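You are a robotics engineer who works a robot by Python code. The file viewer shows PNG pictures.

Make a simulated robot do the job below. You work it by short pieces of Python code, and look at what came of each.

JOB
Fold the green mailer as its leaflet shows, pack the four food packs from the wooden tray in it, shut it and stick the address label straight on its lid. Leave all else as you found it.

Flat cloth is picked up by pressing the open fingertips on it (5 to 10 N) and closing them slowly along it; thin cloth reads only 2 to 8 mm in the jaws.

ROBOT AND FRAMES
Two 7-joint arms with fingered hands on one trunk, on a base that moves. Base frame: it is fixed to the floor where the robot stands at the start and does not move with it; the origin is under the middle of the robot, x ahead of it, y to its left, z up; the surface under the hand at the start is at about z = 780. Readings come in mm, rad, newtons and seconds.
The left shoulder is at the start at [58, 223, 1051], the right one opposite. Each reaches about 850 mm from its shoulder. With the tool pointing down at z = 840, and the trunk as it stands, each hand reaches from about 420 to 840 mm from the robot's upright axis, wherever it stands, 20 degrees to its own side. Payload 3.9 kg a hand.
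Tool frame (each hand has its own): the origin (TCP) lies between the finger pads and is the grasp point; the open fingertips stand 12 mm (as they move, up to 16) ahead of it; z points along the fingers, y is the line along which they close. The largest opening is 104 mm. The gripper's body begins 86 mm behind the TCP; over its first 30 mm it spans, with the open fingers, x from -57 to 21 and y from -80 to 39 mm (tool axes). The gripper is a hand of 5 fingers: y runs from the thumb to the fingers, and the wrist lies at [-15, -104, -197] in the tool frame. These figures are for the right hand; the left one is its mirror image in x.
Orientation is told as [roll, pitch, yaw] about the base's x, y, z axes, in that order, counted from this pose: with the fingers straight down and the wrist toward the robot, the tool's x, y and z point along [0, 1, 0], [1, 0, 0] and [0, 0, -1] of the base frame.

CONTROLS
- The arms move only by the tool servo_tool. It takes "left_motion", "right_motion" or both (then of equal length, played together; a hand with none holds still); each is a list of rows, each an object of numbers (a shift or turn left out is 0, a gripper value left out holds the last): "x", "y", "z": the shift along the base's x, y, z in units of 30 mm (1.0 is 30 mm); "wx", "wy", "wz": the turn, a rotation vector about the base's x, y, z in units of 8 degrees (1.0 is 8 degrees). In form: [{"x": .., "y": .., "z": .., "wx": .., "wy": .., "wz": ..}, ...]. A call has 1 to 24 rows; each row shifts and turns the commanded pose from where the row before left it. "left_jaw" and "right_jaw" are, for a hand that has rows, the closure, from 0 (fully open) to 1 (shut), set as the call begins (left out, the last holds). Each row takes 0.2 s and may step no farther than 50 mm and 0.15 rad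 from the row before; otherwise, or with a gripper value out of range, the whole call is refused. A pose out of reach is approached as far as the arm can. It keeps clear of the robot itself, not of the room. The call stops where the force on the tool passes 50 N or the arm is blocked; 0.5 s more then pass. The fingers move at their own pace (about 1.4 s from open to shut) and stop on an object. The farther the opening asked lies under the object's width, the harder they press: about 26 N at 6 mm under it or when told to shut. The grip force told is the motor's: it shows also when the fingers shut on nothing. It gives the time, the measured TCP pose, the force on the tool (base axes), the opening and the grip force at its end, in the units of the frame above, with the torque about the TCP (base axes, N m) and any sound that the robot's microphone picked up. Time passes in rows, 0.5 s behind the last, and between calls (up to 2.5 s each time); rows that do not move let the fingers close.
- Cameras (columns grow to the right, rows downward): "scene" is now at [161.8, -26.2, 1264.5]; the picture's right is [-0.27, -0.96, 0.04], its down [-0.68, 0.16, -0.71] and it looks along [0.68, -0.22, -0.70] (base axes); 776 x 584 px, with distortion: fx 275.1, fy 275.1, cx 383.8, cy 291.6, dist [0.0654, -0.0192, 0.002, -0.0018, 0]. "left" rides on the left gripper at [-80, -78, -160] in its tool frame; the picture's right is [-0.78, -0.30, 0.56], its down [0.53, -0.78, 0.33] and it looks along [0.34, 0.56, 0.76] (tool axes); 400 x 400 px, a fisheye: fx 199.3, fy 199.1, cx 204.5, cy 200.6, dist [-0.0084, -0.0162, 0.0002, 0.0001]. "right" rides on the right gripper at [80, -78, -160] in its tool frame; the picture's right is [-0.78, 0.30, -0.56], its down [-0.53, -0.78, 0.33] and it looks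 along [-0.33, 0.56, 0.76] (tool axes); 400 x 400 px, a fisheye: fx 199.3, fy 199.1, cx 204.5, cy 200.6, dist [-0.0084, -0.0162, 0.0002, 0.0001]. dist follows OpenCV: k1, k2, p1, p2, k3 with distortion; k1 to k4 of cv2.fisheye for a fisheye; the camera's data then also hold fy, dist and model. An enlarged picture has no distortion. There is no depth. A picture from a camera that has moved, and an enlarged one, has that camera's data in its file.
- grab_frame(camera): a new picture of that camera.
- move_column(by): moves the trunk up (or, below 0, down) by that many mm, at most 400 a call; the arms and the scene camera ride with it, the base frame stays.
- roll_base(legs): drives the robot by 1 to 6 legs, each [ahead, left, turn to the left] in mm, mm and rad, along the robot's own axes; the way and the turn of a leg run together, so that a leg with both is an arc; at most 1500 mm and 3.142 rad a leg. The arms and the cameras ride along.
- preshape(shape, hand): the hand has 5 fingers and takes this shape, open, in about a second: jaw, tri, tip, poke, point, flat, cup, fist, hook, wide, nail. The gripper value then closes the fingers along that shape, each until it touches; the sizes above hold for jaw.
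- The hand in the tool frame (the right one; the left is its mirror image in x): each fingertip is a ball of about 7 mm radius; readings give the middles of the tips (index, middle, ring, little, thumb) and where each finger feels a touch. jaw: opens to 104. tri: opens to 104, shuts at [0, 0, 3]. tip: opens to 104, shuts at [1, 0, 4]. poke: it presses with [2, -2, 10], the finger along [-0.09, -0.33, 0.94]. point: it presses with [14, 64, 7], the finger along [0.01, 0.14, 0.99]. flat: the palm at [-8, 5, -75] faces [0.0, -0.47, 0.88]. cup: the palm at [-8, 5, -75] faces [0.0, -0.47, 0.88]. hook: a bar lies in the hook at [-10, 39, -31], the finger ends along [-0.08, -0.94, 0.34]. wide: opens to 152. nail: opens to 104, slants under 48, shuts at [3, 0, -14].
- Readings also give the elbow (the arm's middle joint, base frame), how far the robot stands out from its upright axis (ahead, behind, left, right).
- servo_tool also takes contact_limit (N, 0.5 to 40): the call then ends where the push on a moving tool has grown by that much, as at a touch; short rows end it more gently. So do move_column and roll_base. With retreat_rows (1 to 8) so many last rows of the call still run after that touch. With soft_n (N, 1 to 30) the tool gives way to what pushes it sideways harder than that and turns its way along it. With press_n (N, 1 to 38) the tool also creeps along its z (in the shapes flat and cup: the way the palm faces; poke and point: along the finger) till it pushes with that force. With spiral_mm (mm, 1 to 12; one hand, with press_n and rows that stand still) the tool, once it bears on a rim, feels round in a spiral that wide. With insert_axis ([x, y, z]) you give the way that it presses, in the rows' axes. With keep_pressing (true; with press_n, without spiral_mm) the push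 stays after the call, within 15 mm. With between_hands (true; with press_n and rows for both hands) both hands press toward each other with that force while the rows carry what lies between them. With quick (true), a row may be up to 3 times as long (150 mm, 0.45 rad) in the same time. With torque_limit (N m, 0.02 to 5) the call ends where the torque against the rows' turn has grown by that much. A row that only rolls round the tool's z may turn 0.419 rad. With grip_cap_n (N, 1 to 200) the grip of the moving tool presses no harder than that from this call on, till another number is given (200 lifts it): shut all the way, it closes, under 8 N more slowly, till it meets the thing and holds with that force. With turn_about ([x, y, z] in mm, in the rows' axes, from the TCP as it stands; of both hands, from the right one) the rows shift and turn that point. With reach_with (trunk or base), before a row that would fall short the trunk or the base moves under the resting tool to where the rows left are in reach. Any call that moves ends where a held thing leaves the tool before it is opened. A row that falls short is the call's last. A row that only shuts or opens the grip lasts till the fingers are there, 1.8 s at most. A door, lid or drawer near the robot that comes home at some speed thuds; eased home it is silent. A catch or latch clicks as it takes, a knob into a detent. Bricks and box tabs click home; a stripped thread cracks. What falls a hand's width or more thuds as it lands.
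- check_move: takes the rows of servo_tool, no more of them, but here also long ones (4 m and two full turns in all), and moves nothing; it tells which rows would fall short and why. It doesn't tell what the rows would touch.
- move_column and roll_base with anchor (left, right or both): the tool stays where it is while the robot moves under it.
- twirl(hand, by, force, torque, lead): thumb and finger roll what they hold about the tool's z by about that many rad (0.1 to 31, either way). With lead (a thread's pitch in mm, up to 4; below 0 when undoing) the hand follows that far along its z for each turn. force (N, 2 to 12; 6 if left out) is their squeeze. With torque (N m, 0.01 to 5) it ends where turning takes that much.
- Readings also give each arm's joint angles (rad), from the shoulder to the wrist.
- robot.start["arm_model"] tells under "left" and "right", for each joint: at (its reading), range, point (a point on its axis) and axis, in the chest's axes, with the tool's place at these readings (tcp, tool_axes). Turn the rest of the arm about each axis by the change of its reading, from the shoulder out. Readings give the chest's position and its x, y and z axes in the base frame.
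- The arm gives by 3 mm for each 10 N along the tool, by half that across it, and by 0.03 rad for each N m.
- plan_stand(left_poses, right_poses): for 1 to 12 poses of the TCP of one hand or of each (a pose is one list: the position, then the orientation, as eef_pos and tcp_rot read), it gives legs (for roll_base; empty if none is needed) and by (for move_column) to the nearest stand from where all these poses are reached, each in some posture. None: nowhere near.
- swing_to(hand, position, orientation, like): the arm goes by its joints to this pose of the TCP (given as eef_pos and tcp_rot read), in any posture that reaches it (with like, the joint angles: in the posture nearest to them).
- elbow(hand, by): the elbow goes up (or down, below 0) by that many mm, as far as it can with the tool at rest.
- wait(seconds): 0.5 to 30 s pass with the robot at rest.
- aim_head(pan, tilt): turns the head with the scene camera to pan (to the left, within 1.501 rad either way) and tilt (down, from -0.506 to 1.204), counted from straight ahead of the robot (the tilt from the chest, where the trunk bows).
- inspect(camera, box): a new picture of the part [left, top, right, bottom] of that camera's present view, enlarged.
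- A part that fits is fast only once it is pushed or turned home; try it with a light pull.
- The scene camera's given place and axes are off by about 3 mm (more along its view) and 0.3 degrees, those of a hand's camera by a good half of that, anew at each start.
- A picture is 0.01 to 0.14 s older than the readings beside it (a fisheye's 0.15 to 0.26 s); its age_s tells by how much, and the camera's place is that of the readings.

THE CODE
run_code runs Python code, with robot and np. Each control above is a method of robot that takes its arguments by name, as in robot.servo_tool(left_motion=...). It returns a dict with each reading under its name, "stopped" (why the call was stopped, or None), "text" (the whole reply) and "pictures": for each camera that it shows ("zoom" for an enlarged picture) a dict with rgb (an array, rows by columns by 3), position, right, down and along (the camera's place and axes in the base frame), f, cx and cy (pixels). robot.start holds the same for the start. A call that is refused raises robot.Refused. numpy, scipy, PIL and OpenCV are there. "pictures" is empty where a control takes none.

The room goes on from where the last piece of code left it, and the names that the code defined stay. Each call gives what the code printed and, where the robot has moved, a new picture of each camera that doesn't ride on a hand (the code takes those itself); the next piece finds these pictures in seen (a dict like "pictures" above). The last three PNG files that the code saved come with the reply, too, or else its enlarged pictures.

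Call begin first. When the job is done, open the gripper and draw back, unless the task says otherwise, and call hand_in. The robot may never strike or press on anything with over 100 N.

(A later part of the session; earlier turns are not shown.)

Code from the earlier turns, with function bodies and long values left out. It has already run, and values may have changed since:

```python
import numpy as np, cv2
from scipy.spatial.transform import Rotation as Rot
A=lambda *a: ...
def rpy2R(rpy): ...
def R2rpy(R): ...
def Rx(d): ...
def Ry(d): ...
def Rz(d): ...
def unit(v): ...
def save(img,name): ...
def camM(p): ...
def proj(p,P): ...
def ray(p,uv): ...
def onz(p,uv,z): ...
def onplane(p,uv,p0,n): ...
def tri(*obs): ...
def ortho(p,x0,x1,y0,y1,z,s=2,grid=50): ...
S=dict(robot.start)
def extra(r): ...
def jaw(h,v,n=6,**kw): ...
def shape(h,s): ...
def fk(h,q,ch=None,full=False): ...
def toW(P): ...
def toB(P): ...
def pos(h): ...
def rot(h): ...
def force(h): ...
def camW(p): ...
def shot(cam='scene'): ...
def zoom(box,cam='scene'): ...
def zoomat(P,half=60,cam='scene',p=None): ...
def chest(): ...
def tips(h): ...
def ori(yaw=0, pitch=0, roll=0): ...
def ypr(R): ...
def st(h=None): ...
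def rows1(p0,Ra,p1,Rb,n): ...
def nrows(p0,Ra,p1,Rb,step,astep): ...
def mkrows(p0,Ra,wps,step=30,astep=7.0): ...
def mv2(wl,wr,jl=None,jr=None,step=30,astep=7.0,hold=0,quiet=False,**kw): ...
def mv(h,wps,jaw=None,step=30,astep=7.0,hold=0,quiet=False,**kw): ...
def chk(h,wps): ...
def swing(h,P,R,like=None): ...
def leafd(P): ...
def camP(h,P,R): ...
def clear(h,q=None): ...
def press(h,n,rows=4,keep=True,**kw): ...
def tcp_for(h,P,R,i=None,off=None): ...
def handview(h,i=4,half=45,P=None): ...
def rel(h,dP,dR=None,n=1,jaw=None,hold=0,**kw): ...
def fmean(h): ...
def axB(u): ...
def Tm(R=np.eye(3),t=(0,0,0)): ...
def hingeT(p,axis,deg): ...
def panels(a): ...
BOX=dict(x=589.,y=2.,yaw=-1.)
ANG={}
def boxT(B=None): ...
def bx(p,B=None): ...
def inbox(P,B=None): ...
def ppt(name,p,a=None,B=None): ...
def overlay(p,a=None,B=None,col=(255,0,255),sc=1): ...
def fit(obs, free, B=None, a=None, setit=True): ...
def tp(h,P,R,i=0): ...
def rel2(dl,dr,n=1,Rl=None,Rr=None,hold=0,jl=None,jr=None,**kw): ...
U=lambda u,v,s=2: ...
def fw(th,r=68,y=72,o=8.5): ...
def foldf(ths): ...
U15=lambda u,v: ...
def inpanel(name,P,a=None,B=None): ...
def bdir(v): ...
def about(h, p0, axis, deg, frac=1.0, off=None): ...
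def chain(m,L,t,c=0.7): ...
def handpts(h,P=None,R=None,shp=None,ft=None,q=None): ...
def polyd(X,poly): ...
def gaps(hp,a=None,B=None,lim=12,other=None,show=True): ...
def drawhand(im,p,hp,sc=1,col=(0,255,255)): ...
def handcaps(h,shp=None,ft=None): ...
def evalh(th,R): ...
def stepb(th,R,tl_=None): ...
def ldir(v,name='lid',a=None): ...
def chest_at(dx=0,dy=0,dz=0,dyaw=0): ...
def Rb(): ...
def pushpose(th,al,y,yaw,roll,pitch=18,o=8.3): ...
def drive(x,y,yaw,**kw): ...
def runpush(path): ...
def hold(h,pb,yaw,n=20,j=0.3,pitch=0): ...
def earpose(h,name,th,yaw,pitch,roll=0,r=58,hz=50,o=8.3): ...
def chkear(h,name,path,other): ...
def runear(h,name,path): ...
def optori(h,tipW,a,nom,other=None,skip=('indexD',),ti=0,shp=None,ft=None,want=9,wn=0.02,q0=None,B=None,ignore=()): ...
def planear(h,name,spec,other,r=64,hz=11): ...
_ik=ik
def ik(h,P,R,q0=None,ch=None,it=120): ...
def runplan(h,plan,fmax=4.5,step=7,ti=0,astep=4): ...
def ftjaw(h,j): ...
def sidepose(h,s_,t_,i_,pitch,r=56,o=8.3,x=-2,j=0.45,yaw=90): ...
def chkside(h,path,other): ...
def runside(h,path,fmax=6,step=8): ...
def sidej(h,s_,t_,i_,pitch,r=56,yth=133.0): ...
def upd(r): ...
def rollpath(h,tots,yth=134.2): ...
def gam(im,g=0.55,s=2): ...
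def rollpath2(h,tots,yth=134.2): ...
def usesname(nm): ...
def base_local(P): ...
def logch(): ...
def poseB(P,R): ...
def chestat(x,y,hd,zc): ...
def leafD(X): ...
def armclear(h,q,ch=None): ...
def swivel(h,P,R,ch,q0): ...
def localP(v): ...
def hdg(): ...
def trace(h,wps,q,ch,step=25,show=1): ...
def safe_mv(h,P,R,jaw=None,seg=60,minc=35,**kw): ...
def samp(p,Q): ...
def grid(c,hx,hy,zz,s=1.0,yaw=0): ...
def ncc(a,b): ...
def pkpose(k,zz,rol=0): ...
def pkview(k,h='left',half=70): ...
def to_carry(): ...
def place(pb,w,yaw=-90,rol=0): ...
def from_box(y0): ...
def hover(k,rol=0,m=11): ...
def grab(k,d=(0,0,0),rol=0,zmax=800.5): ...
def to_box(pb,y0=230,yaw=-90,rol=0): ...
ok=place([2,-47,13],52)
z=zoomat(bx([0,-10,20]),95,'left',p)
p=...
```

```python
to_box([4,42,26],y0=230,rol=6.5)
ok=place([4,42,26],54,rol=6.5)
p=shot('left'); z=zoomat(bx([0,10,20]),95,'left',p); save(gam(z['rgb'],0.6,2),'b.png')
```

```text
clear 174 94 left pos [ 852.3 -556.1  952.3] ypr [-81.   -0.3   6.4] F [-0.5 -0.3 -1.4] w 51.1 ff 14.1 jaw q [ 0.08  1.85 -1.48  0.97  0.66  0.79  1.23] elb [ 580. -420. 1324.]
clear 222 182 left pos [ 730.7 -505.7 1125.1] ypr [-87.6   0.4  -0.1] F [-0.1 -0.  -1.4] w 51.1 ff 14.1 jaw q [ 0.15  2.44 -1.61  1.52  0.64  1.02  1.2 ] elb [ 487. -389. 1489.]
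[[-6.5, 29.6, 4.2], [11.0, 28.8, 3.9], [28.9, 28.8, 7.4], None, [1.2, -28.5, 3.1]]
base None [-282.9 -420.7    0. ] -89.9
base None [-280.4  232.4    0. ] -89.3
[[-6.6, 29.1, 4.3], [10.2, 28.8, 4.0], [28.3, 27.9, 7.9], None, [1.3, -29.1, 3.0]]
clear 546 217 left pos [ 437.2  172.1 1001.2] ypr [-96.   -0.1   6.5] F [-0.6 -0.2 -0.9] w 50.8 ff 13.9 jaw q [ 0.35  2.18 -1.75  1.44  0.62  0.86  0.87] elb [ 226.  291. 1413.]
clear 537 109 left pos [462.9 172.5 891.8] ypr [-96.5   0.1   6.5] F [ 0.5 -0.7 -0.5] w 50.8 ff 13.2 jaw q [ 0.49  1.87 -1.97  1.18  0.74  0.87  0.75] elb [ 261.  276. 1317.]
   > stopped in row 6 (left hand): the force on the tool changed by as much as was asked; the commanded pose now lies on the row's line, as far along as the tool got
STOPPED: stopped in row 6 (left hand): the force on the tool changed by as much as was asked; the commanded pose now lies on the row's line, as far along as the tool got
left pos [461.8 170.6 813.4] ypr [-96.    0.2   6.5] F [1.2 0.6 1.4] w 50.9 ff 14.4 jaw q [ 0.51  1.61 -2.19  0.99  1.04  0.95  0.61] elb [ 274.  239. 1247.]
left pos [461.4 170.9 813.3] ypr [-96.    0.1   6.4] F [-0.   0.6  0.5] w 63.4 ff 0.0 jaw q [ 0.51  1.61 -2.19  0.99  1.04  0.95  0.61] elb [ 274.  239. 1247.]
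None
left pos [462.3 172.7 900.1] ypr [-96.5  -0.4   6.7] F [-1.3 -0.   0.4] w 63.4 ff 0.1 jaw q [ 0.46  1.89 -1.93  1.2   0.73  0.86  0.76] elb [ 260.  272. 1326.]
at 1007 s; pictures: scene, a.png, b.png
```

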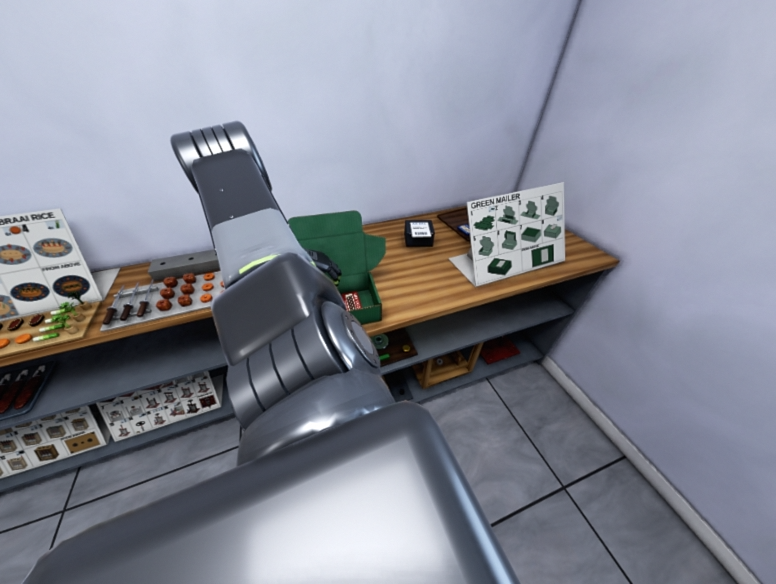

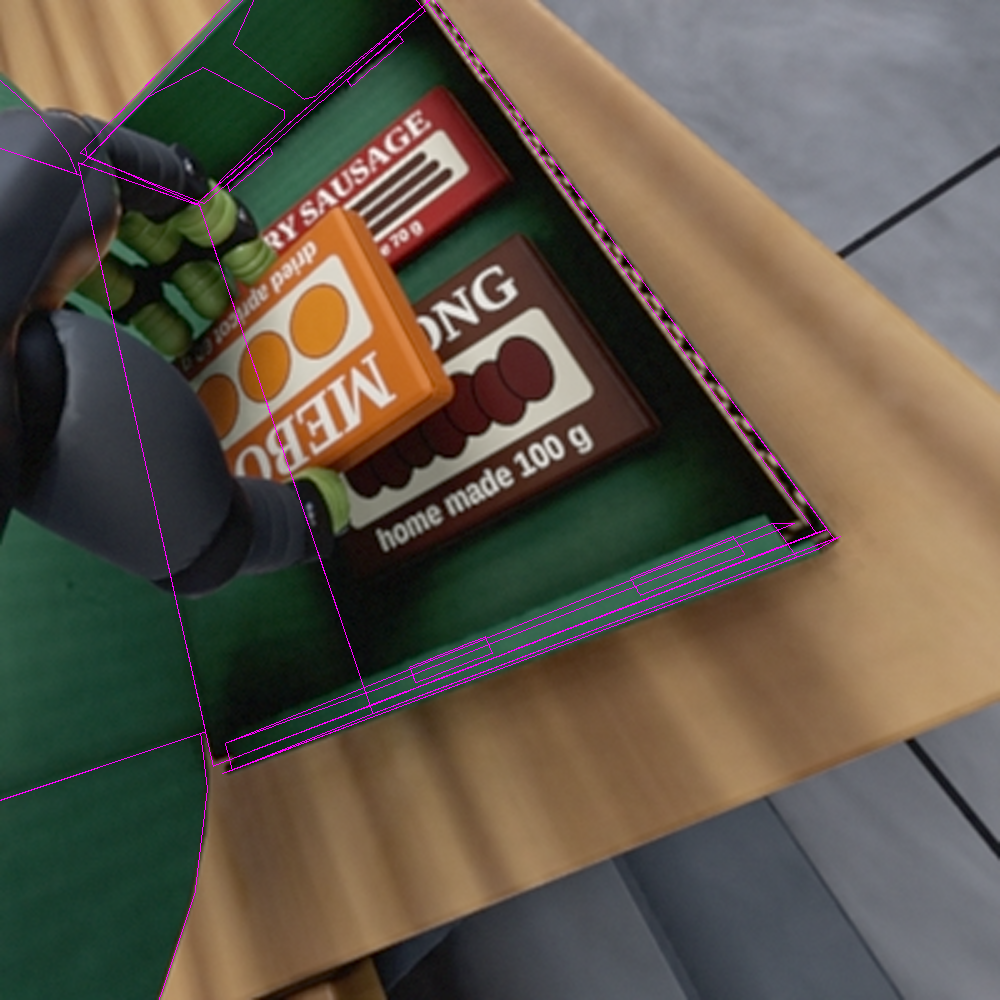

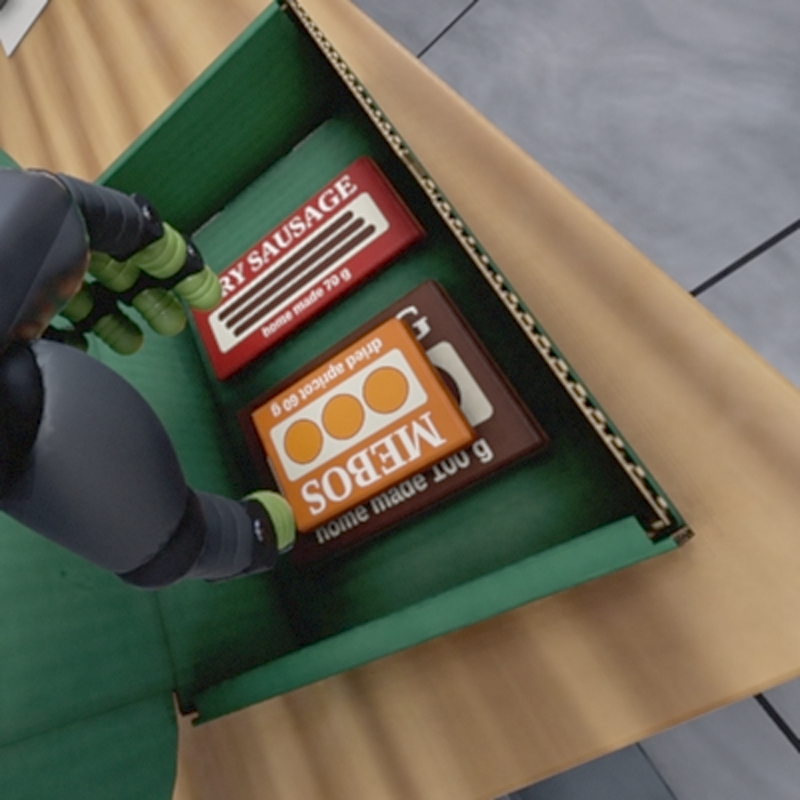

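```python
from_box(-420); p=hover('S')
```

```text
clear 546 218 left pos [ 433.4  171.6 1001.9] ypr [-96.5  -0.4   6.6] F [-0.2  0.2  1. ] w 63.4 ff 0.1 jaw q [ 0.33  2.19 -1.74  1.46  0.63  0.85  0.86] elb [ 223.  292. 1416.]
clear 554 341 left pos [ 410.6  150.4 1124.8] ypr [-87.4  -0.3  -0.1] F [-1.   0.7 -0.5] w 63.4 ff 0.0 jaw q [ 0.14  2.46 -1.6   1.54  0.63  1.01  1.21] elb [ 169.  261. 1490.]
base None [-275.  -429.8    0. ] -90.5
base None [  39.5 -421.4    0. ] -90.7
clear 97 177 left pos [ 739.4 -554.7  960.3] ypr [-84.8   0.2  -0.1] F [-0.   0.6 -0.1] w 63.7 ff 0.2 jaw q [ 0.24  2.08 -1.6   1.48  0.73  0.68  1.06] elb [ 555. -402. 1393.]
clear 88 46 left pos [ 738.  -554.2  827.6] ypr [-84.7  -0.    0.4] F [-0.3  0.4  0.1] w 63.7 ff 0.1 jaw q [ 0.37  1.74 -1.8   1.26  0.93  0.64  0.82] elb [ 588. -415. 1284.]
at 1023 s; pictures: scene, a.png
```

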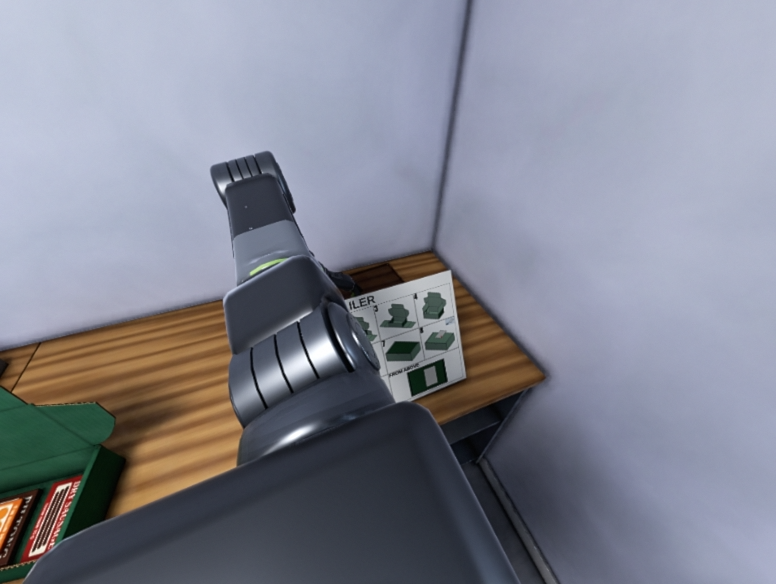

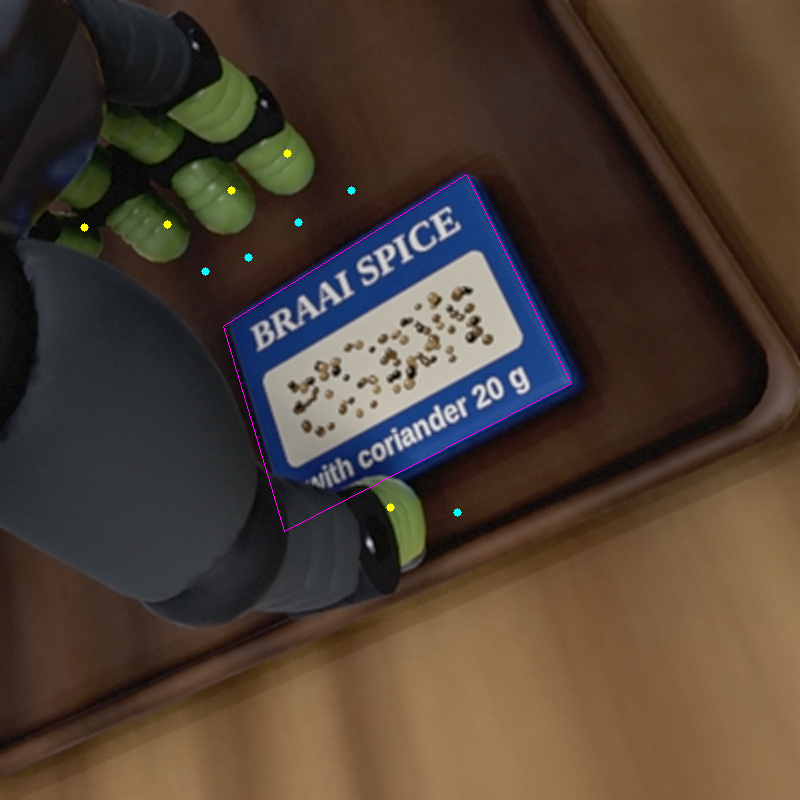

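```python
grab('S',(0,-2.2,0))
```

```text
> stopped in row 8 (left hand): the force on the tool changed by as much as was asked; the commanded pose now lies on the row's line, as far along as the tool got
STOPPED: stopped in row 8 (left hand): the force on the tool changed by as much as was asked; the commanded pose now lies on the row's line, as far along as the tool got
left pos [ 739.1 -555.   804.1] ypr [-84.7  -0.2  -0.2] F [ 0.3 -0.7  0.2] w 63.7 ff 0.0 jaw q [ 0.36  1.66 -1.82  1.18  0.96  0.66  0.82] elb [ 589. -427. 1261.]
[None, None, None, None, [-3.4, -44.7, 10.8]] [800.1 799.7 803.8 816.2 801. ]
too high
at 1026 s; pictures: scene
```

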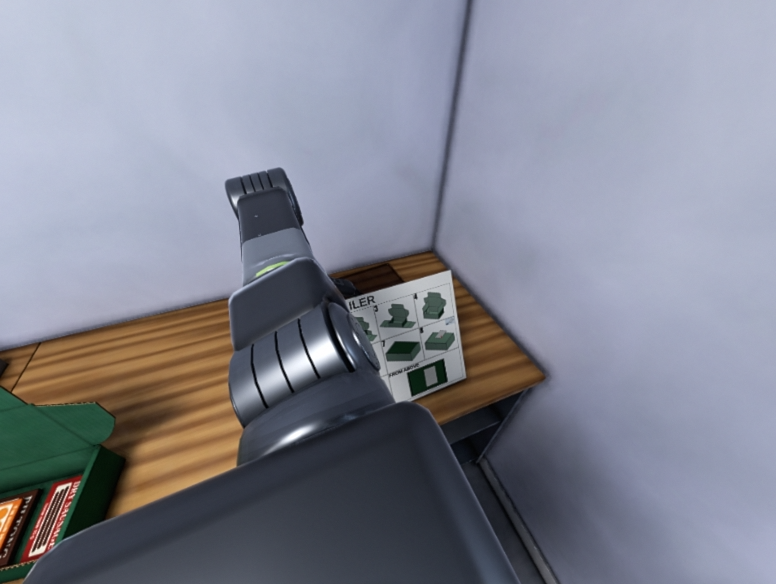

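```python
rel('left',A(0,0,3),n=1)
grab('S',(0.5,-6,0))
```

```text
> stopped in row 9 (left hand): the force on the tool changed by as much as was asked; the commanded pose now lies on the row's line, as far along as the tool got
STOPPED: stopped in row 9 (left hand): the force on the tool changed by as much as was asked; the commanded pose now lies on the row's line, as far along as the tool got
left pos [ 740.2 -559.7  798.5] ypr [-84.6   0.1  -0.1] F [-0.1  0.7  0. ] w 63.8 ff 0.1 jaw q [ 0.36  1.64 -1.81  1.17  0.97  0.66  0.81] elb [ 587. -427. 1258.]
[[-10.3, 42.6, 11.8], None, None, None, None] [794.6 794.3 798.4 810.9 795.2]
left pos [ 740.2 -560.   798.8] ypr [-84.6   0.1  -0.1] F [-0.5 -0.3  0.2] w 48.0 ff 14.2 jaw q [ 0.36  1.64 -1.81  1.17  0.97  0.66  0.81] elb [ 587. -427. 1258.]
[[-6.5, 28.2, 3.6], [9.9, 26.8, 3.9], [27.5, 25.6, 1.3], None, [-0.8, -27.0, 2.6]]
left pos [ 739.3 -559.   821.9] ypr [-84.6  -0.1  -0.1] F [0.6 0.3 0.3] w 47.7 ff 13.8 jaw q [ 0.36  1.72 -1.78  1.23  0.91  0.64  0.85] elb [ 586. -421. 1281.]
[[-5.7, 28.6, 3.4], [11.5, 27.0, 4.7], [28.6, 26.2, 3.0], None, [0.7, -27.3, 3.0]]
at 1033 s; pictures: scene, a.png
```

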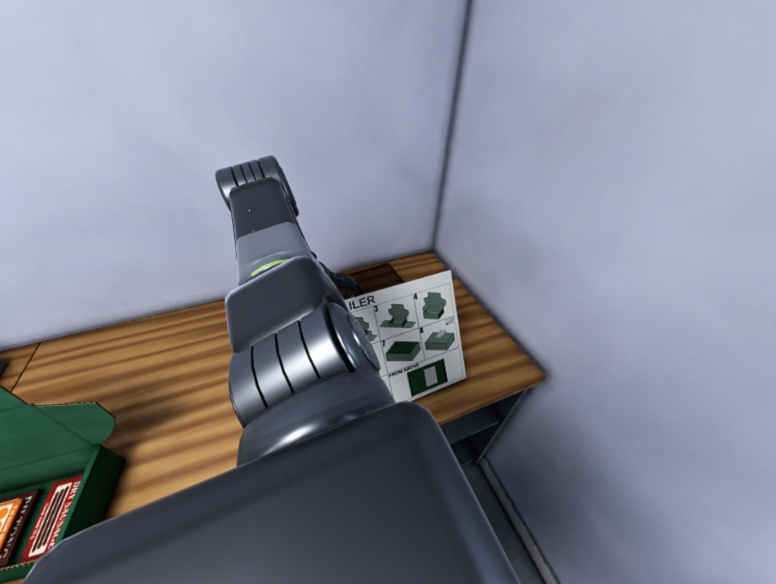

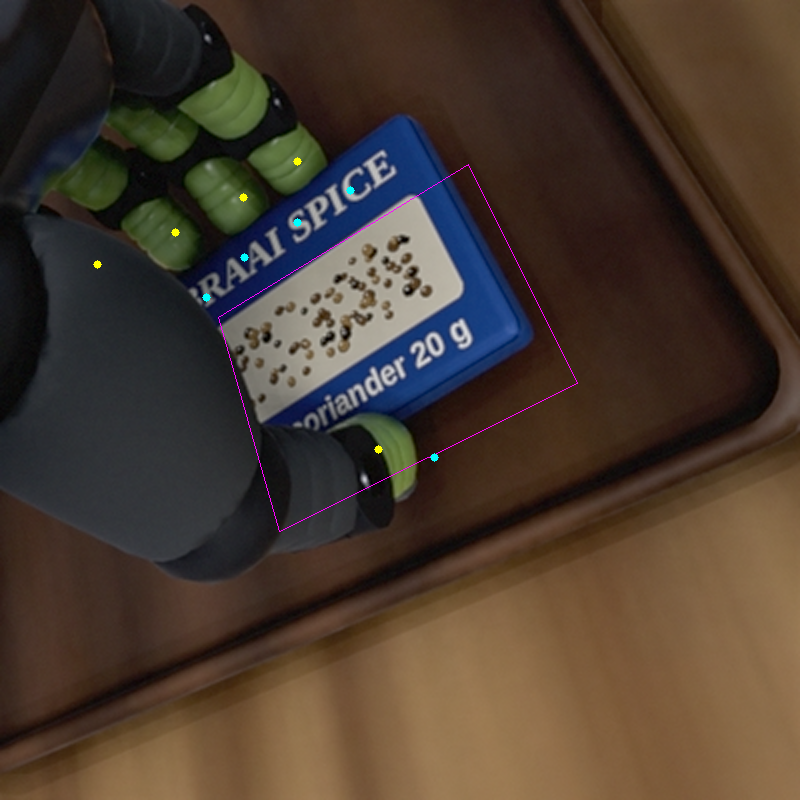

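```python
assert to_carry(); pe=shot('left'); ze=zoom([190,160,330,310],'left'); save(gam(ze['rgb'],0.7,1.5),'c.png')
o=toW(list(S['robot x, y, heading'][:2])+[0])
drive(-280,o[1],-90); drive(-275,150,-90); print(S['left_touch'])
Rp=Rb()@ori(-90,0,0); Pp=bx([3,-45,28])-Rp@A(3,0,0)
assert safe_mv('left',A(Pp[0]-25,Pp[1],1000),Rp,seg=70); assert safe_mv('left',A(Pp[0],Pp[1],890),Rp,seg=70)
ok=place([3,-45,28],51)
p=shot('left'); z=zoomat(bx([0,-10,20]),95,'left',p); save(gam(z['rgb'],0.6,2),'b.png')
```

```text
clear 94 167 left pos [ 740.3 -558.8  950.2] ypr [-84.6  -0.1   0.1] F [-0.3 -0.1  0.1] w 47.7 ff 13.7 jaw q [ 0.24  2.05 -1.58  1.46  0.72  0.66  1.06] elb [ 559. -407. 1384.]
clear 221 181 left pos [ 728.9 -517.7 1123.7] ypr [-88.7  -0.1   0.2] F [1.1 0.2 0.5] w 47.8 ff 14.3 jaw q [ 0.16  2.44 -1.6   1.51  0.61  1.    1.23] elb [ 489. -396. 1485.]
base None [-281.7 -419.8    0. ] -89.5
base None [-274.8  149.9    0. ] -89.7
[[-6.3, 27.6, 4.5], [10.2, 26.5, 4.0], [28.5, 25.9, 1.4], None, [0.3, -26.7, 2.7]]
clear 459 216 left pos [424.   85.4 999.3] ypr [-96.5  -0.2   0.4] F [ 0.2 -1.1 -0.3] w 47.9 ff 14.2 jaw q [ 0.32  2.16 -1.75  1.41  0.58  0.95  0.96] elb [ 231.  198. 1409.]
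clear 450 107 left pos [450.   86.5 889.7] ypr [-96.5   0.1   0. ] F [-0.1  0.8 -0.5] w 47.9 ff 13.4 jaw q [ 0.46  1.84 -1.97  1.13  0.71  0.97  0.86] elb [ 270.  181. 1312.]
   > stopped in row 9 (left hand): the force on the tool changed by as much as was asked; the commanded pose now lies on the row's line, as far along as the tool got
STOPPED: stopped in row 9 (left hand): the force on the tool changed by as much as was asked; the commanded pose now lies on the row's line, as far along as the tool got
left pos [452.2  85.  807.8] ypr [-96.5   0.    0.1] F [-0.1 -1.2  1. ] w 48.8 ff 14.3 jaw q [ 0.42  1.56 -2.18  0.9   1.01  1.05  0.74] elb [ 275.  140. 1229.]
left pos [452.   83.9 809. ] ypr [-96.   -0.    0.1] F [-0.4 -0.1 -0.5] w 60.0 ff 0.2 jaw q [ 0.42  1.56 -2.18  0.91  1.01  1.05  0.75] elb [ 279.  143. 1230.]
None
left pos [451.4  85.6 898.9] ypr [-96.4   0.2   0.3] F [-0.1 -0.2  0.7] w 60.0 ff 0.0 jaw q [ 0.42  1.86 -1.94  1.14  0.7   0.97  0.87] elb [ 270.  175. 1314.]
at 1059 s; pictures: scene, c.png, b.png
```

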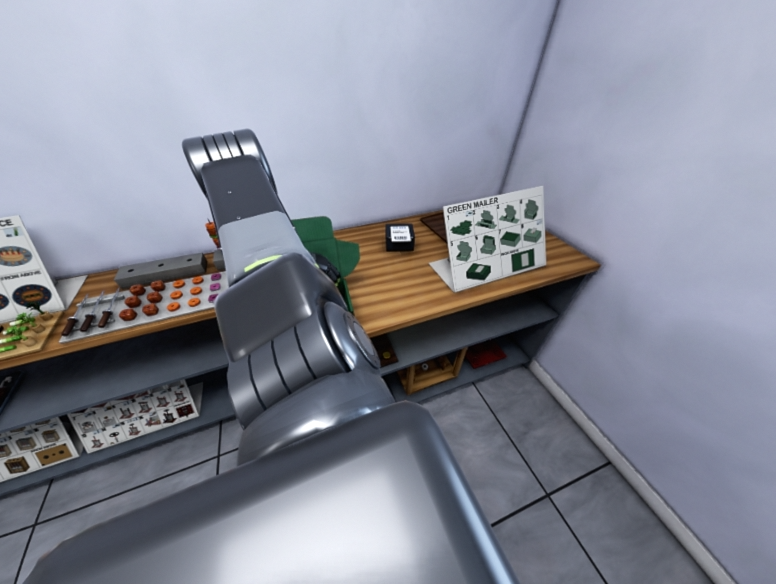

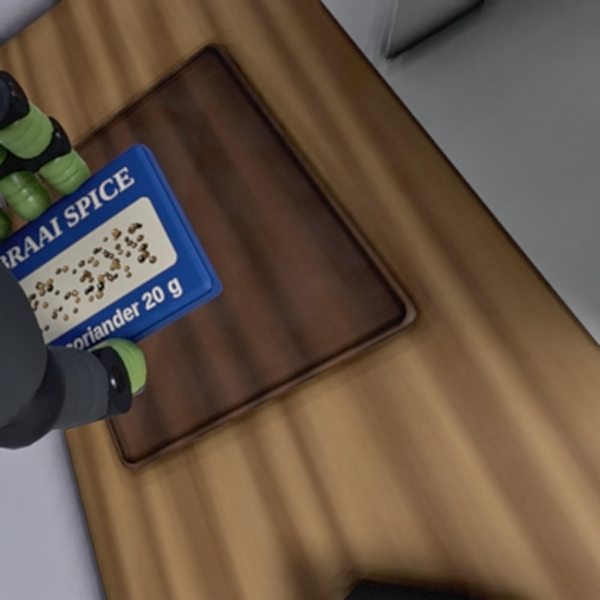

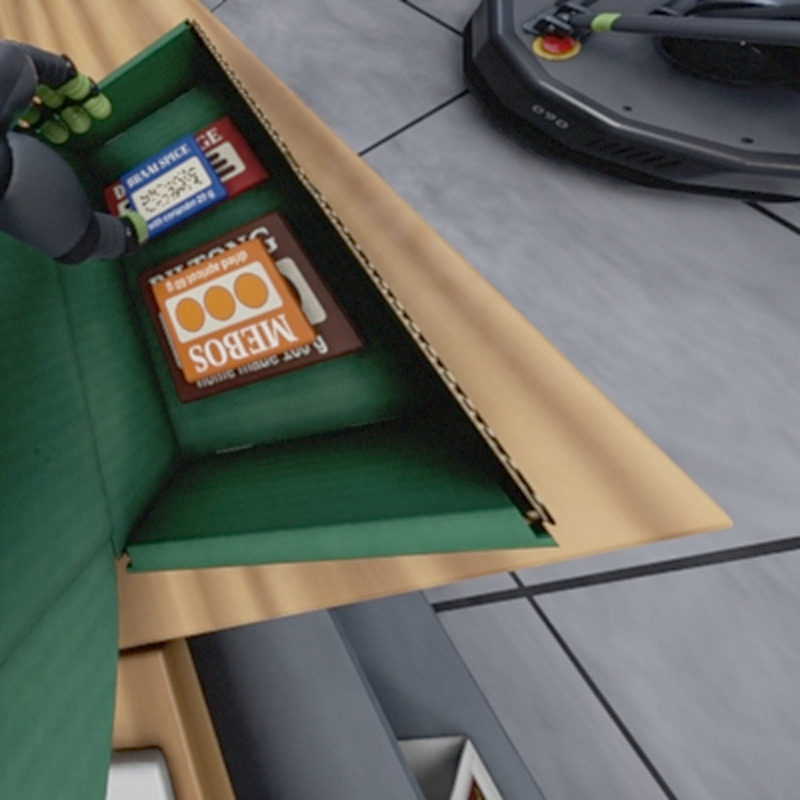

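```python
safe_mv('left',A(pos('left')[0]-30,pos('left')[1],1000),rot('left'),seg=70)
assert safe_mv('left',localP([90,690,1125]),Rz(hdg())@ori(2,0,0),seg=90)
drive(-270,-120,-90)
Pn=localP([350,230,1150]); Rn=Rz(hdg())@ori(-50,5)
q,e1,e2,pts=_ik('left',Pn,Rn,np.array([1.04,1.06,-0.51,2.28,1.64,-1.49,0.26]),None,100); print(q.round(2),e1)
swing('left',Pn,Rn,like=[float(v) for v in q])
mv('right',[(localP([350,-230,1150]),Rz(hdg())@ori(50,5))],step=40)
print(S['stands out'])
```

```text
clear 461 217 left pos [ 423.    86.3 1000.8] ypr [-96.4   0.2   0.2] F [0.2 0.1 0.4] w 60.0 ff 0.0 jaw q [ 0.34  2.17 -1.76  1.43  0.57  0.95  0.96] elb [ 231.  200. 1412.]
clear 476 339 left pos [ 416.8   64.3 1125.9] ypr [-87.4  -0.   -0.3] F [-0.  -1.   0.3] w 60.0 ff 0.0 jaw q [ 0.18  2.45 -1.61  1.52  0.59  1.01  1.24] elb [ 172.  184. 1490.]
base None [-273.  -117.7    0. ] -89.7
[ 0.87  1.21 -0.43  2.25  1.64 -1.35  0.05] 0.10629542441278766
left pos [ -40.2 -467.3 1149.7] ypr [-139.7    4.8   -0.1] F [ 0.7 -0.4 -0.9] w 60.2 ff 0.0 jaw q [ 0.85  1.24 -0.41  2.26  1.66 -1.34  0.05] elb [ 261. -222. 1193.]
right pos [-500.8 -471.7 1150.2] ypr [-39.5   5.    0.1] F [-0.4  0.2  0.4] w 71.3 ff 0.0 jaw q [ 1.61  1.41 -1.29  2.25  1.79 -1.08 -0.02] elb [-814. -199. 1264.]
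[424.0, 320.0, 608.0, 613.0]
at 1072 s; pictures: scene
```

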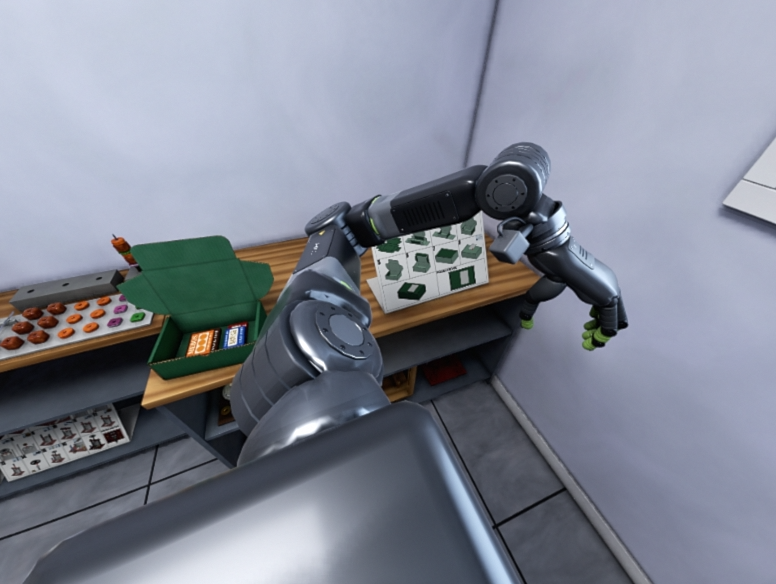

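```python
def flappose(h,th,ha,r=48,hh=100,lid=-2,mode='pinch',j=1.0,tilt=0):
    n='L' if h=='left' else 'R'; sg=1 if h=='left' else -1
    a=dict(ANG); a['lid']=lid; a['d'+n]=th; b=dict(a); b['d'+n]=ha
    T=boxT()@panels(b)['d'+n][0]; zt=-sg*T[:3,1]; yt=-T[:3,2]; R=np.column_stack([np.cross(yt,zt),yt,zt])
    R=Rot.from_rotvec(yt*np.radians(tilt)*sg).as_matrix()@R
    ft=ftjaw(h,j)
    if mode=='pinch': P=ppt('d'+n,(158.5+hh,sg*(113+r),0),a)
    else: P=ppt('d'+n,(158.5+hh-11,sg*(113+r),-8.5),a)-R@ft[1]
    return P,R,a,ft
def boxT(B=None,_old=boxT): return _old(B)
FP=[(0,0,110,'pinch',0.5),(0,0,48,'pinch',0.5),(0,0,48,'pinch',1)]+[(t,min(t+d,90),48,'pinch',1) for t,d in((10,8),(20,14),(30,16),(45,14),(60,10),(75,5),(85,3))]+[(t,90,48,'push',0.5) for t in(85,100,112,123)]
for tilt in(0,15,-15):
    P,R,a,ft=flappose('left',0,0,tilt=tilt); print(tilt,inbox(P+R@A(15,-104,-197)).round())
def chkflap(h,ch,oth,tilt=0,q=None,show=True):
    q=np.array([0.5,0.6,-0.4,1.6,0.5,-0.8,0.3]) if q is None else q; worst=0
    for th,ha,r,mode,j in FP:
        P,R,a,ft=flappose(h,th,ha,r,mode=mode,j=j,tilt=tilt); q,e1,e2,pts=_ik(h,P,R,q,ch,80); worst=max(worst,e1)
        if show: print((th,ha,mode),q.round(2),round(e1,1),'elb',pts[3].round(),gaps(handpts(h,P,R,'jaw',ft),a,lim=6,other=oth))
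    return worst
ch=chestat(-120,190,-6,1120)
oth=handpts('right',bx([0,-120.5,38]),Rb()@ori(90,0),'jaw',ftjaw('right',0.92))
print(_ik('right',bx([0,-120.5,38]),Rb()@ori(90,0),np.array([1.3,0.6,-1.1,1.6,1.55,-1.2,-0.55]),ch,80)[:2])
chkflap('left',ch,oth,tilt=0)
```

```text
0 [ -9. 358. 174.]
15 [ -4. 355. 225.]
-15 [-14. 347. 124.]
(array([ 1.27,  0.47, -1.11,  1.06,  1.71, -1.32, -1.13]), np.float64(0.0353897753279639))
(0, 0, 'pinch') [ 0.95  0.42 -0.12  0.84  1.81 -1.14  0.26] 0.0 elb [193. 516. 933.] 
(0, 0, 'pinch') [ 0.89  0.35 -0.17  0.99  1.74 -1.02  0.36] 0.2 elb [186. 495. 914.] 
(0, 0, 'pinch') [ 0.89  0.35 -0.17  0.99  1.74 -1.02  0.36] 0.2 elb [186. 495. 914.] indexD-dL:-1.2, middleD-dL:-1.2, thumbD-dL:-0.5, ringD-dL:-0.2, littleD-dL:0.8
(10, 18, 'pinch') [ 0.68  0.43 -0.26  1.43  1.37 -0.61  0.85] 0.0 elb [136. 524. 878.] littleD-dL:-1.0, thumbD-dL:-0.9, indexD-dL:-0.8, middleD-dL:-0.7, ringD-dL:-0.3, indexM-dL:5.0
(20, 34, 'pinch') [ 0.54  0.29 -0.17  1.67  0.6  -0.6   1.41] 0.1 elb [104. 483. 841.] littleD-dL:-2.4, thumbD-dL:-1.3, indexD-dL:-0.6, ringD-dL:-0.4, middleD-dL:-0.4, indexM-dL:3.7
(30, 46, 'pinch') [ 0.47  0.05 -0.07  1.79  0.14 -0.69  1.53] 0.0 elb [ 80. 410. 819.] littleD-dL:-2.9, thumbD-dL:-1.5, indexD-dL:-0.5, ringD-dL:-0.5, middleD-dL:-0.4, indexM-dL:3.2
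(45, 59, 'pinch') [ 0.41 -0.23 -0.02  1.84 -0.33 -0.69  1.62] 0.0 elb [ 51. 323. 820.] littleD-dL:-2.4, thumbD-dL:-1.3, indexD-dL:-0.6, ringD-dL:-0.4, middleD-dL:-0.4, indexM-dL:3.7
(60, 70, 'pinch') [ 0.39 -0.37 -0.07  1.82 -0.81 -0.69  1.9 ] 0.0 elb [ 36. 282. 830.] littleD-dL:-1.4, thumbD-dL:-1.1, indexD-dL:-0.7, middleD-dL:-0.6, ringD-dL:-0.3, indexM-dL:4.6
(75, 80, 'pinch') [ 0.41 -0.36 -0.21  1.73 -1.18 -0.87  2.24] 0.0 elb [ 42. 280. 833.] indexD-dL:-0.9, middleD-dL:-0.9, thumbD-dL:-0.7, littleD-dL:-0.3, ringD-dL:-0.2, indexM-dL:5.7
(85, 88, 'pinch') [ 0.47 -0.36 -0.29  1.62 -1.37 -1.05  2.42] 0.0 elb [ 56. 277. 840.] indexD-dL:-1.0, middleD-dL:-1.0, thumbD-dL:-0.6, ringD-dL:-0.2, littleD-dL:0.2
(85, 90, 'push') [ 0.5  -0.36 -0.38  1.55 -1.41 -1.16  2.5 ] 0.0 elb [ 64. 274. 845.] littleD-dL:-0.6, indexD-dL:0.3, middleD-dL:0.3, ringD-dL:0.9, indexM-dL:4.3
(100, 90, 'push') [ 0.51 -0.37 -0.41  1.53 -1.42 -1.2   2.52] 0.0 elb [ 67. 272. 847.] middleD-dL:0.3, indexD-dL:0.4, ringD-dL:2.0, littleD-dL:4.1
(112, 90, 'push') [ 0.53 -0.37 -0.44  1.49 -1.42 -1.23  2.54] 0.0 elb [ 72. 271. 850.] middleD-dL:0.3, indexD-dL:0.5, ringD-dL:2.7
(123, 90, 'push') [ 0.55 -0.37 -0.46  1.46 -1.41 -1.26  2.56] 0.0 elb [ 78. 270. 853.] middleD-dL:0.3, indexD-dL:0.6, ringD-dL:3.3
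at 1072 s; pictures: none, as the robot has not moved
```

```python
drive(-270,-120,-6); drive(-100,190,-6)
upd(robot.move_column(by=-135)); upd(robot.aim_head(pan=0,tilt=0.62)); print(toW(S['chest position']))
mv2([(localP([330,330,1000]),Rz(hdg())@ori(-50,5))],[(localP([330,-300,1000]),Rz(hdg())@ori(50,5))],0.3,0.3)
z=zoomat(bx([30,0,140]),150); save(overlay(z,sc=2),'a.png')
```

```text
base None [-267.9 -118.8    0. ] -7.0
base None [-100.7  188.7    0. ] -5.6
[-102.27  189.99 1118.2 ]
left pos [ 259.6  486.  1000.2] ypr [-55.7   5.    0.1] F [-0.1 -0.2  0.7] w 72.3 ff 0.1 jaw q [ 0.85  1.94 -0.68  2.22  2.27 -0.87 -0.64] elb [ -71.  723. 1206.]
right pos [ 198.7 -143.5  998.5] ypr [44.4  5.2  0.1] F [-0.7 -0.6  0.3] w 71.3 ff 0.1 jaw q [ 1.06  1.78 -0.77  2.28  2.06 -0.96 -0.39] elb [-157. -353. 1158.]
at 1084 s; pictures: scene, a.png
```

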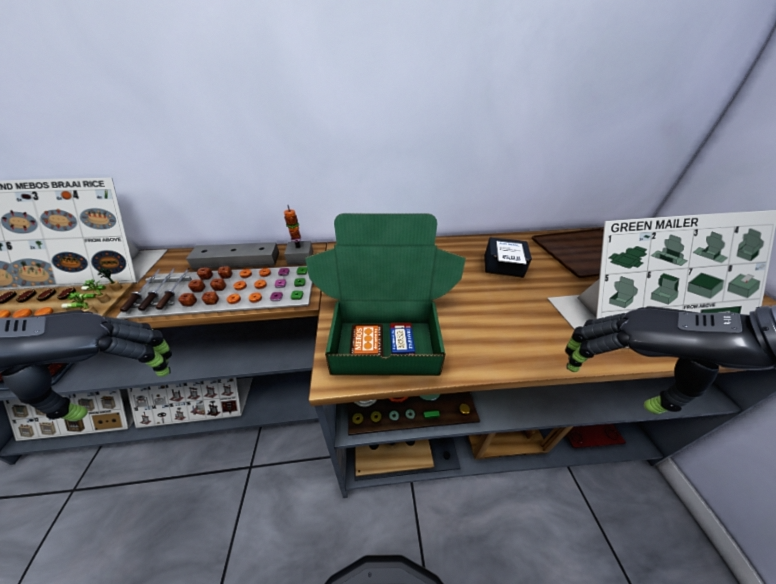

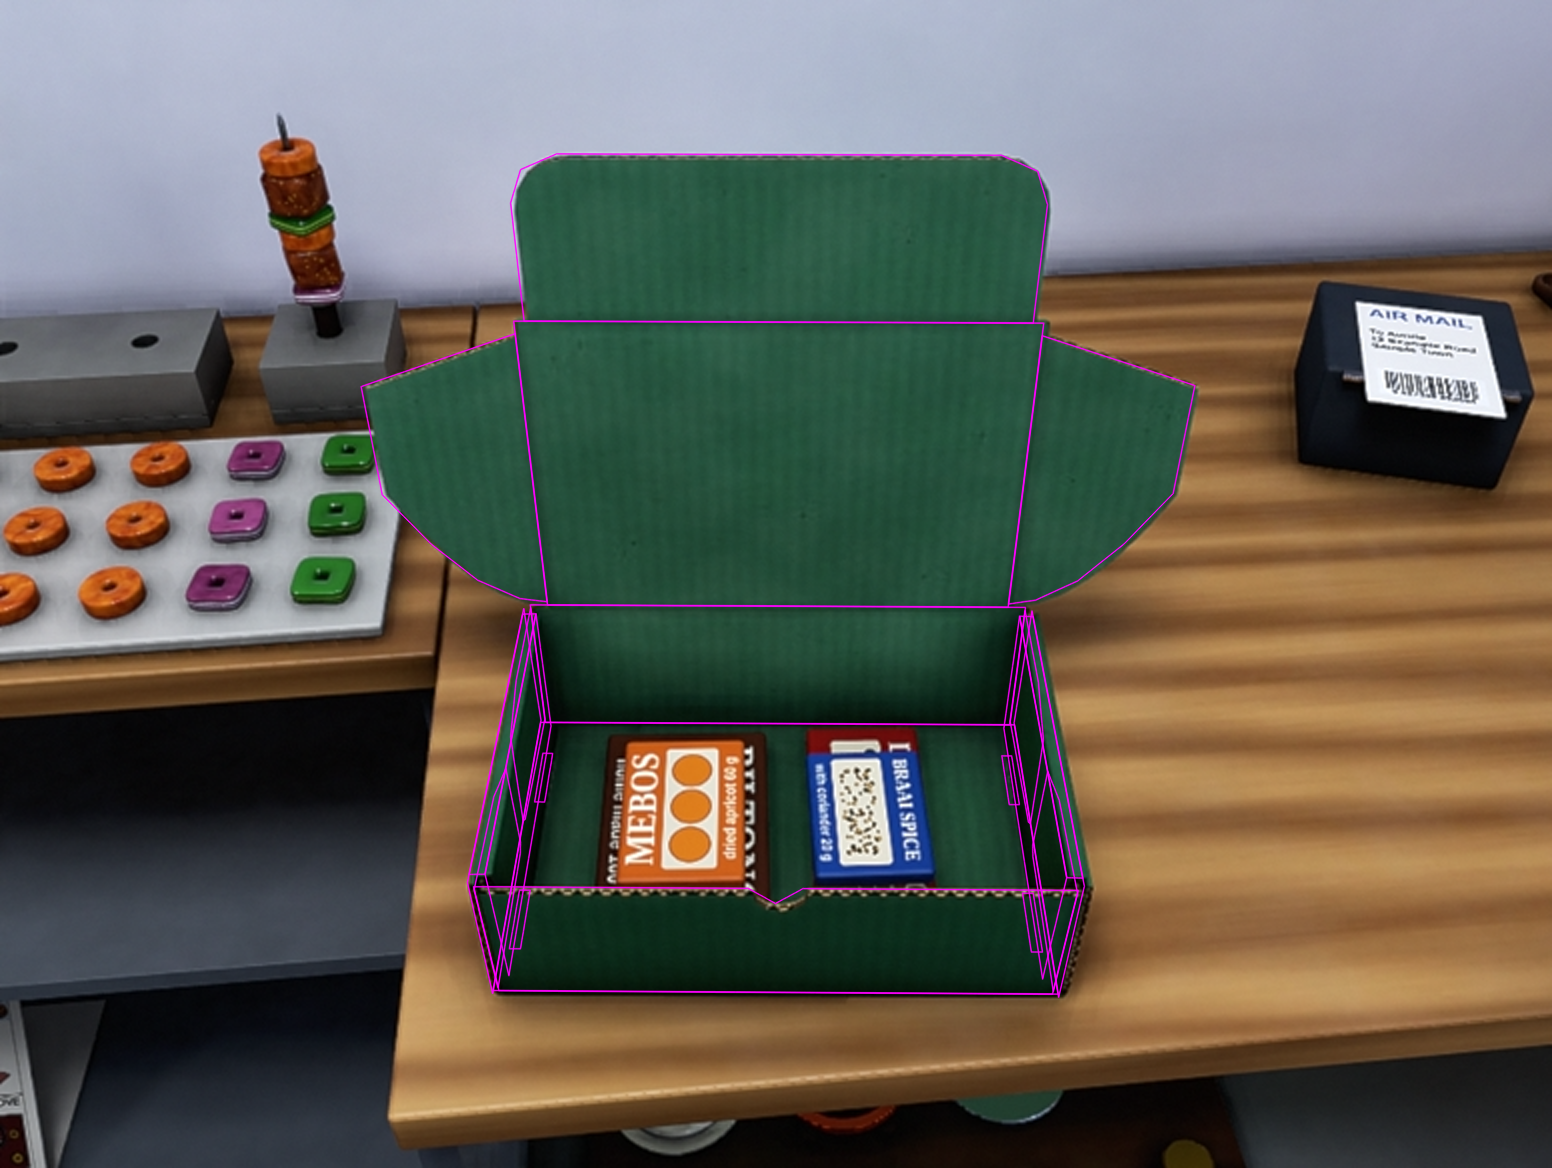

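```python
BOX.update(x=455.5,y=128.5); ANG.update(lid=0,dL=1,dR=0)
def holdwall(h,x,zz=40,n=12):
    sg=1 if h=='left' else -1; R=Rb()@ori(-sg*90,0); P=bx([x,sg*120.8,zz])
    print(gaps(handpts(h,P,R,'jaw',ftjaw(h,0.65)),lim=8))
    mv(h,[(P+A(0,0,85),R)],jaw=0.65,hold=1,quiet=True); mv(h,[(P,R)],step=10,contact_limit=4,quiet=True)
    jaw(h,1,n=5,grip_cap_n=200); press(h,n); print(S[h+'_touch'])
holdwall('right',-10)
P,R,a,ft=flappose('left',0,0,130,tilt=12,lid=0)
wp=[(P+A(-100,40,30),R),(P,R)]+[flappose('left',th,ha,r,mode=mode,j=j,tilt=12,lid=0)[:2] for th,ha,r,mode,j in FP]
r=chk('left',wp)
```

```text
right pos [432.7   8.8 819.8] ypr [84.   0.5 -0.3] F [-0.5 -2.9 10.4] w 3.4 ff 26.3 jaw q [ 1.14  0.52 -0.95  1.25  1.6  -1.38 -1.04] elb [ 155. -215.  981.]
[[5.0, 4.1, 2.8], [-11.2, 2.5, 3.9], [-25.9, 1.3, -1.2], [-43.8, 0.4, -12.0], [0.2, -5.6, 2.0]]
every row is in reach
left fingertips at the last pose, as now bent (base frame): [[564.0, 197.0, 968.0], [559.0, 198.0, 951.0], [551.0, 202.0, 936.0], [535.0, 208.0, 925.0], [535.0, 115.0, 962.0]]
at 1095 s; pictures: scene
```

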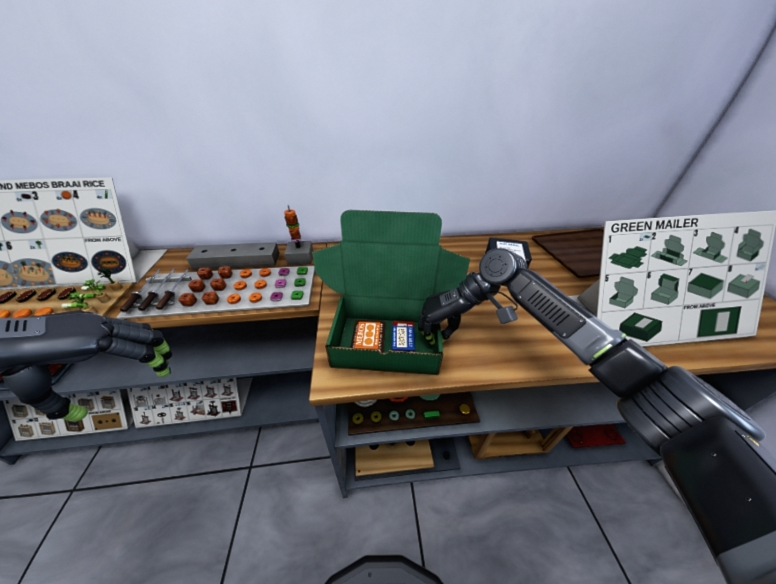

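```python
z=zoomat(bx([30,0,140]),130); save(overlay(z,sc=2),'a.png')
```

```text
at 1095 s; pictures: a.png
```

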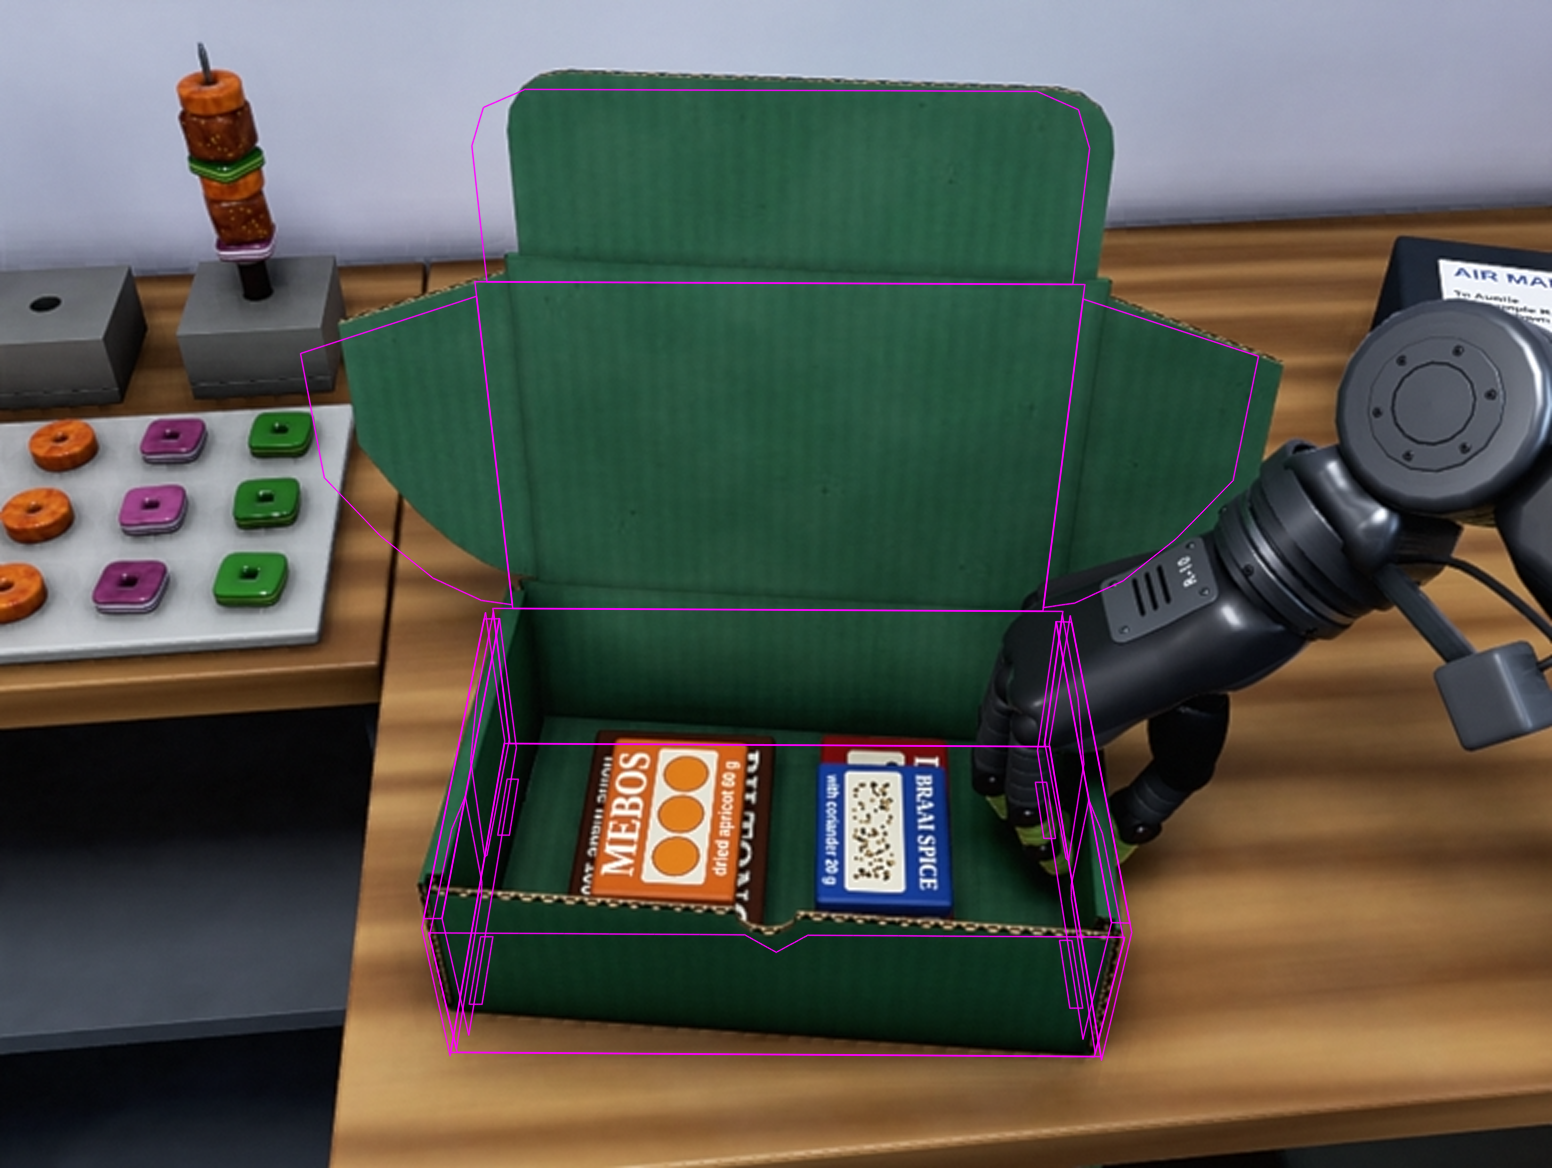

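```python
obs=[(z,'f',(-158.5,121.5),U(428,886)),(z,'f',(-158.5,-121.5),U(1120,932)),(z,'floor',(-81,124,-1),U(450,1010)),(z,'floor',(-81,-124,-1),U(1097,1055)),(z,'lid',(313,113),U(506,254)),(z,'lid',(313,-113),U(1110,279)),(z,'dL',(283,182.5),U(340,321)),(z,'dR',(283,-182.5),U(1283,364)),(z,'b',(158.5,121.5),U(515,579))]
fit(obs,['x','y','yaw','lid','roll','z'],setit=False)
fit(obs,['x','y','yaw','lid'])
L0=ANG['lid']
P,R,a,ft=flappose('left',0,0,130,tilt=12,lid=L0)
mv('left',[(P+A(-110,40,30),R)],jaw=0.45); mv('left',[(P,R)],step=20,contact_limit=5,hold=1)
z=zoomat(bx([60,150,170]),100); save(overlay(z,sc=2),'a.png')
```

```text
{'x': np.float64(464.8), 'y': np.float64(124.7), 'yaw': np.float64(-10.0), 'lid': np.float64(0.4), 'roll': np.float64(0.4), 'z': np.float64(782.7)} res [ 1.2  1.2 -1.6 -0.5  0.4  1.3 -2.1 -0.1  0.7  0.6  0.6  1.  -1.7 -1.   1.  -1.9  1.4 -0.6]
{'x': np.float64(465.6), 'y': np.float64(124.2), 'yaw': np.float64(-10.3), 'lid': np.float64(0.0)} res [ 1.3  1.1 -2.5 -0.3  1.1  1.  -2.2  0.   0.9  1.2 -0.3  0.9 -0.7 -0.2  0.5 -2.2  2.4 -0. ]
left pos [492.2 387.3 988.6] ypr [  8.2 -18.8 -77.3] F [-0.7  0.3 -0.6] w 56.5 ff 0.1 jaw q [ 0.83  0.96 -0.56  1.38  2.26 -0.93  0.31] elb [132. 654. 984.]
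left pos [598.3 345.3 959.9] ypr [  8.3 -18.8 -77.3] F [0.7 0.6 0. ] w 56.5 ff 0.0 jaw q [ 1.15  0.58 -0.64  0.73  2.13 -1.1   0.1 ] elb [230. 547. 991.]
at 1105 s; pictures: scene, a.png
```

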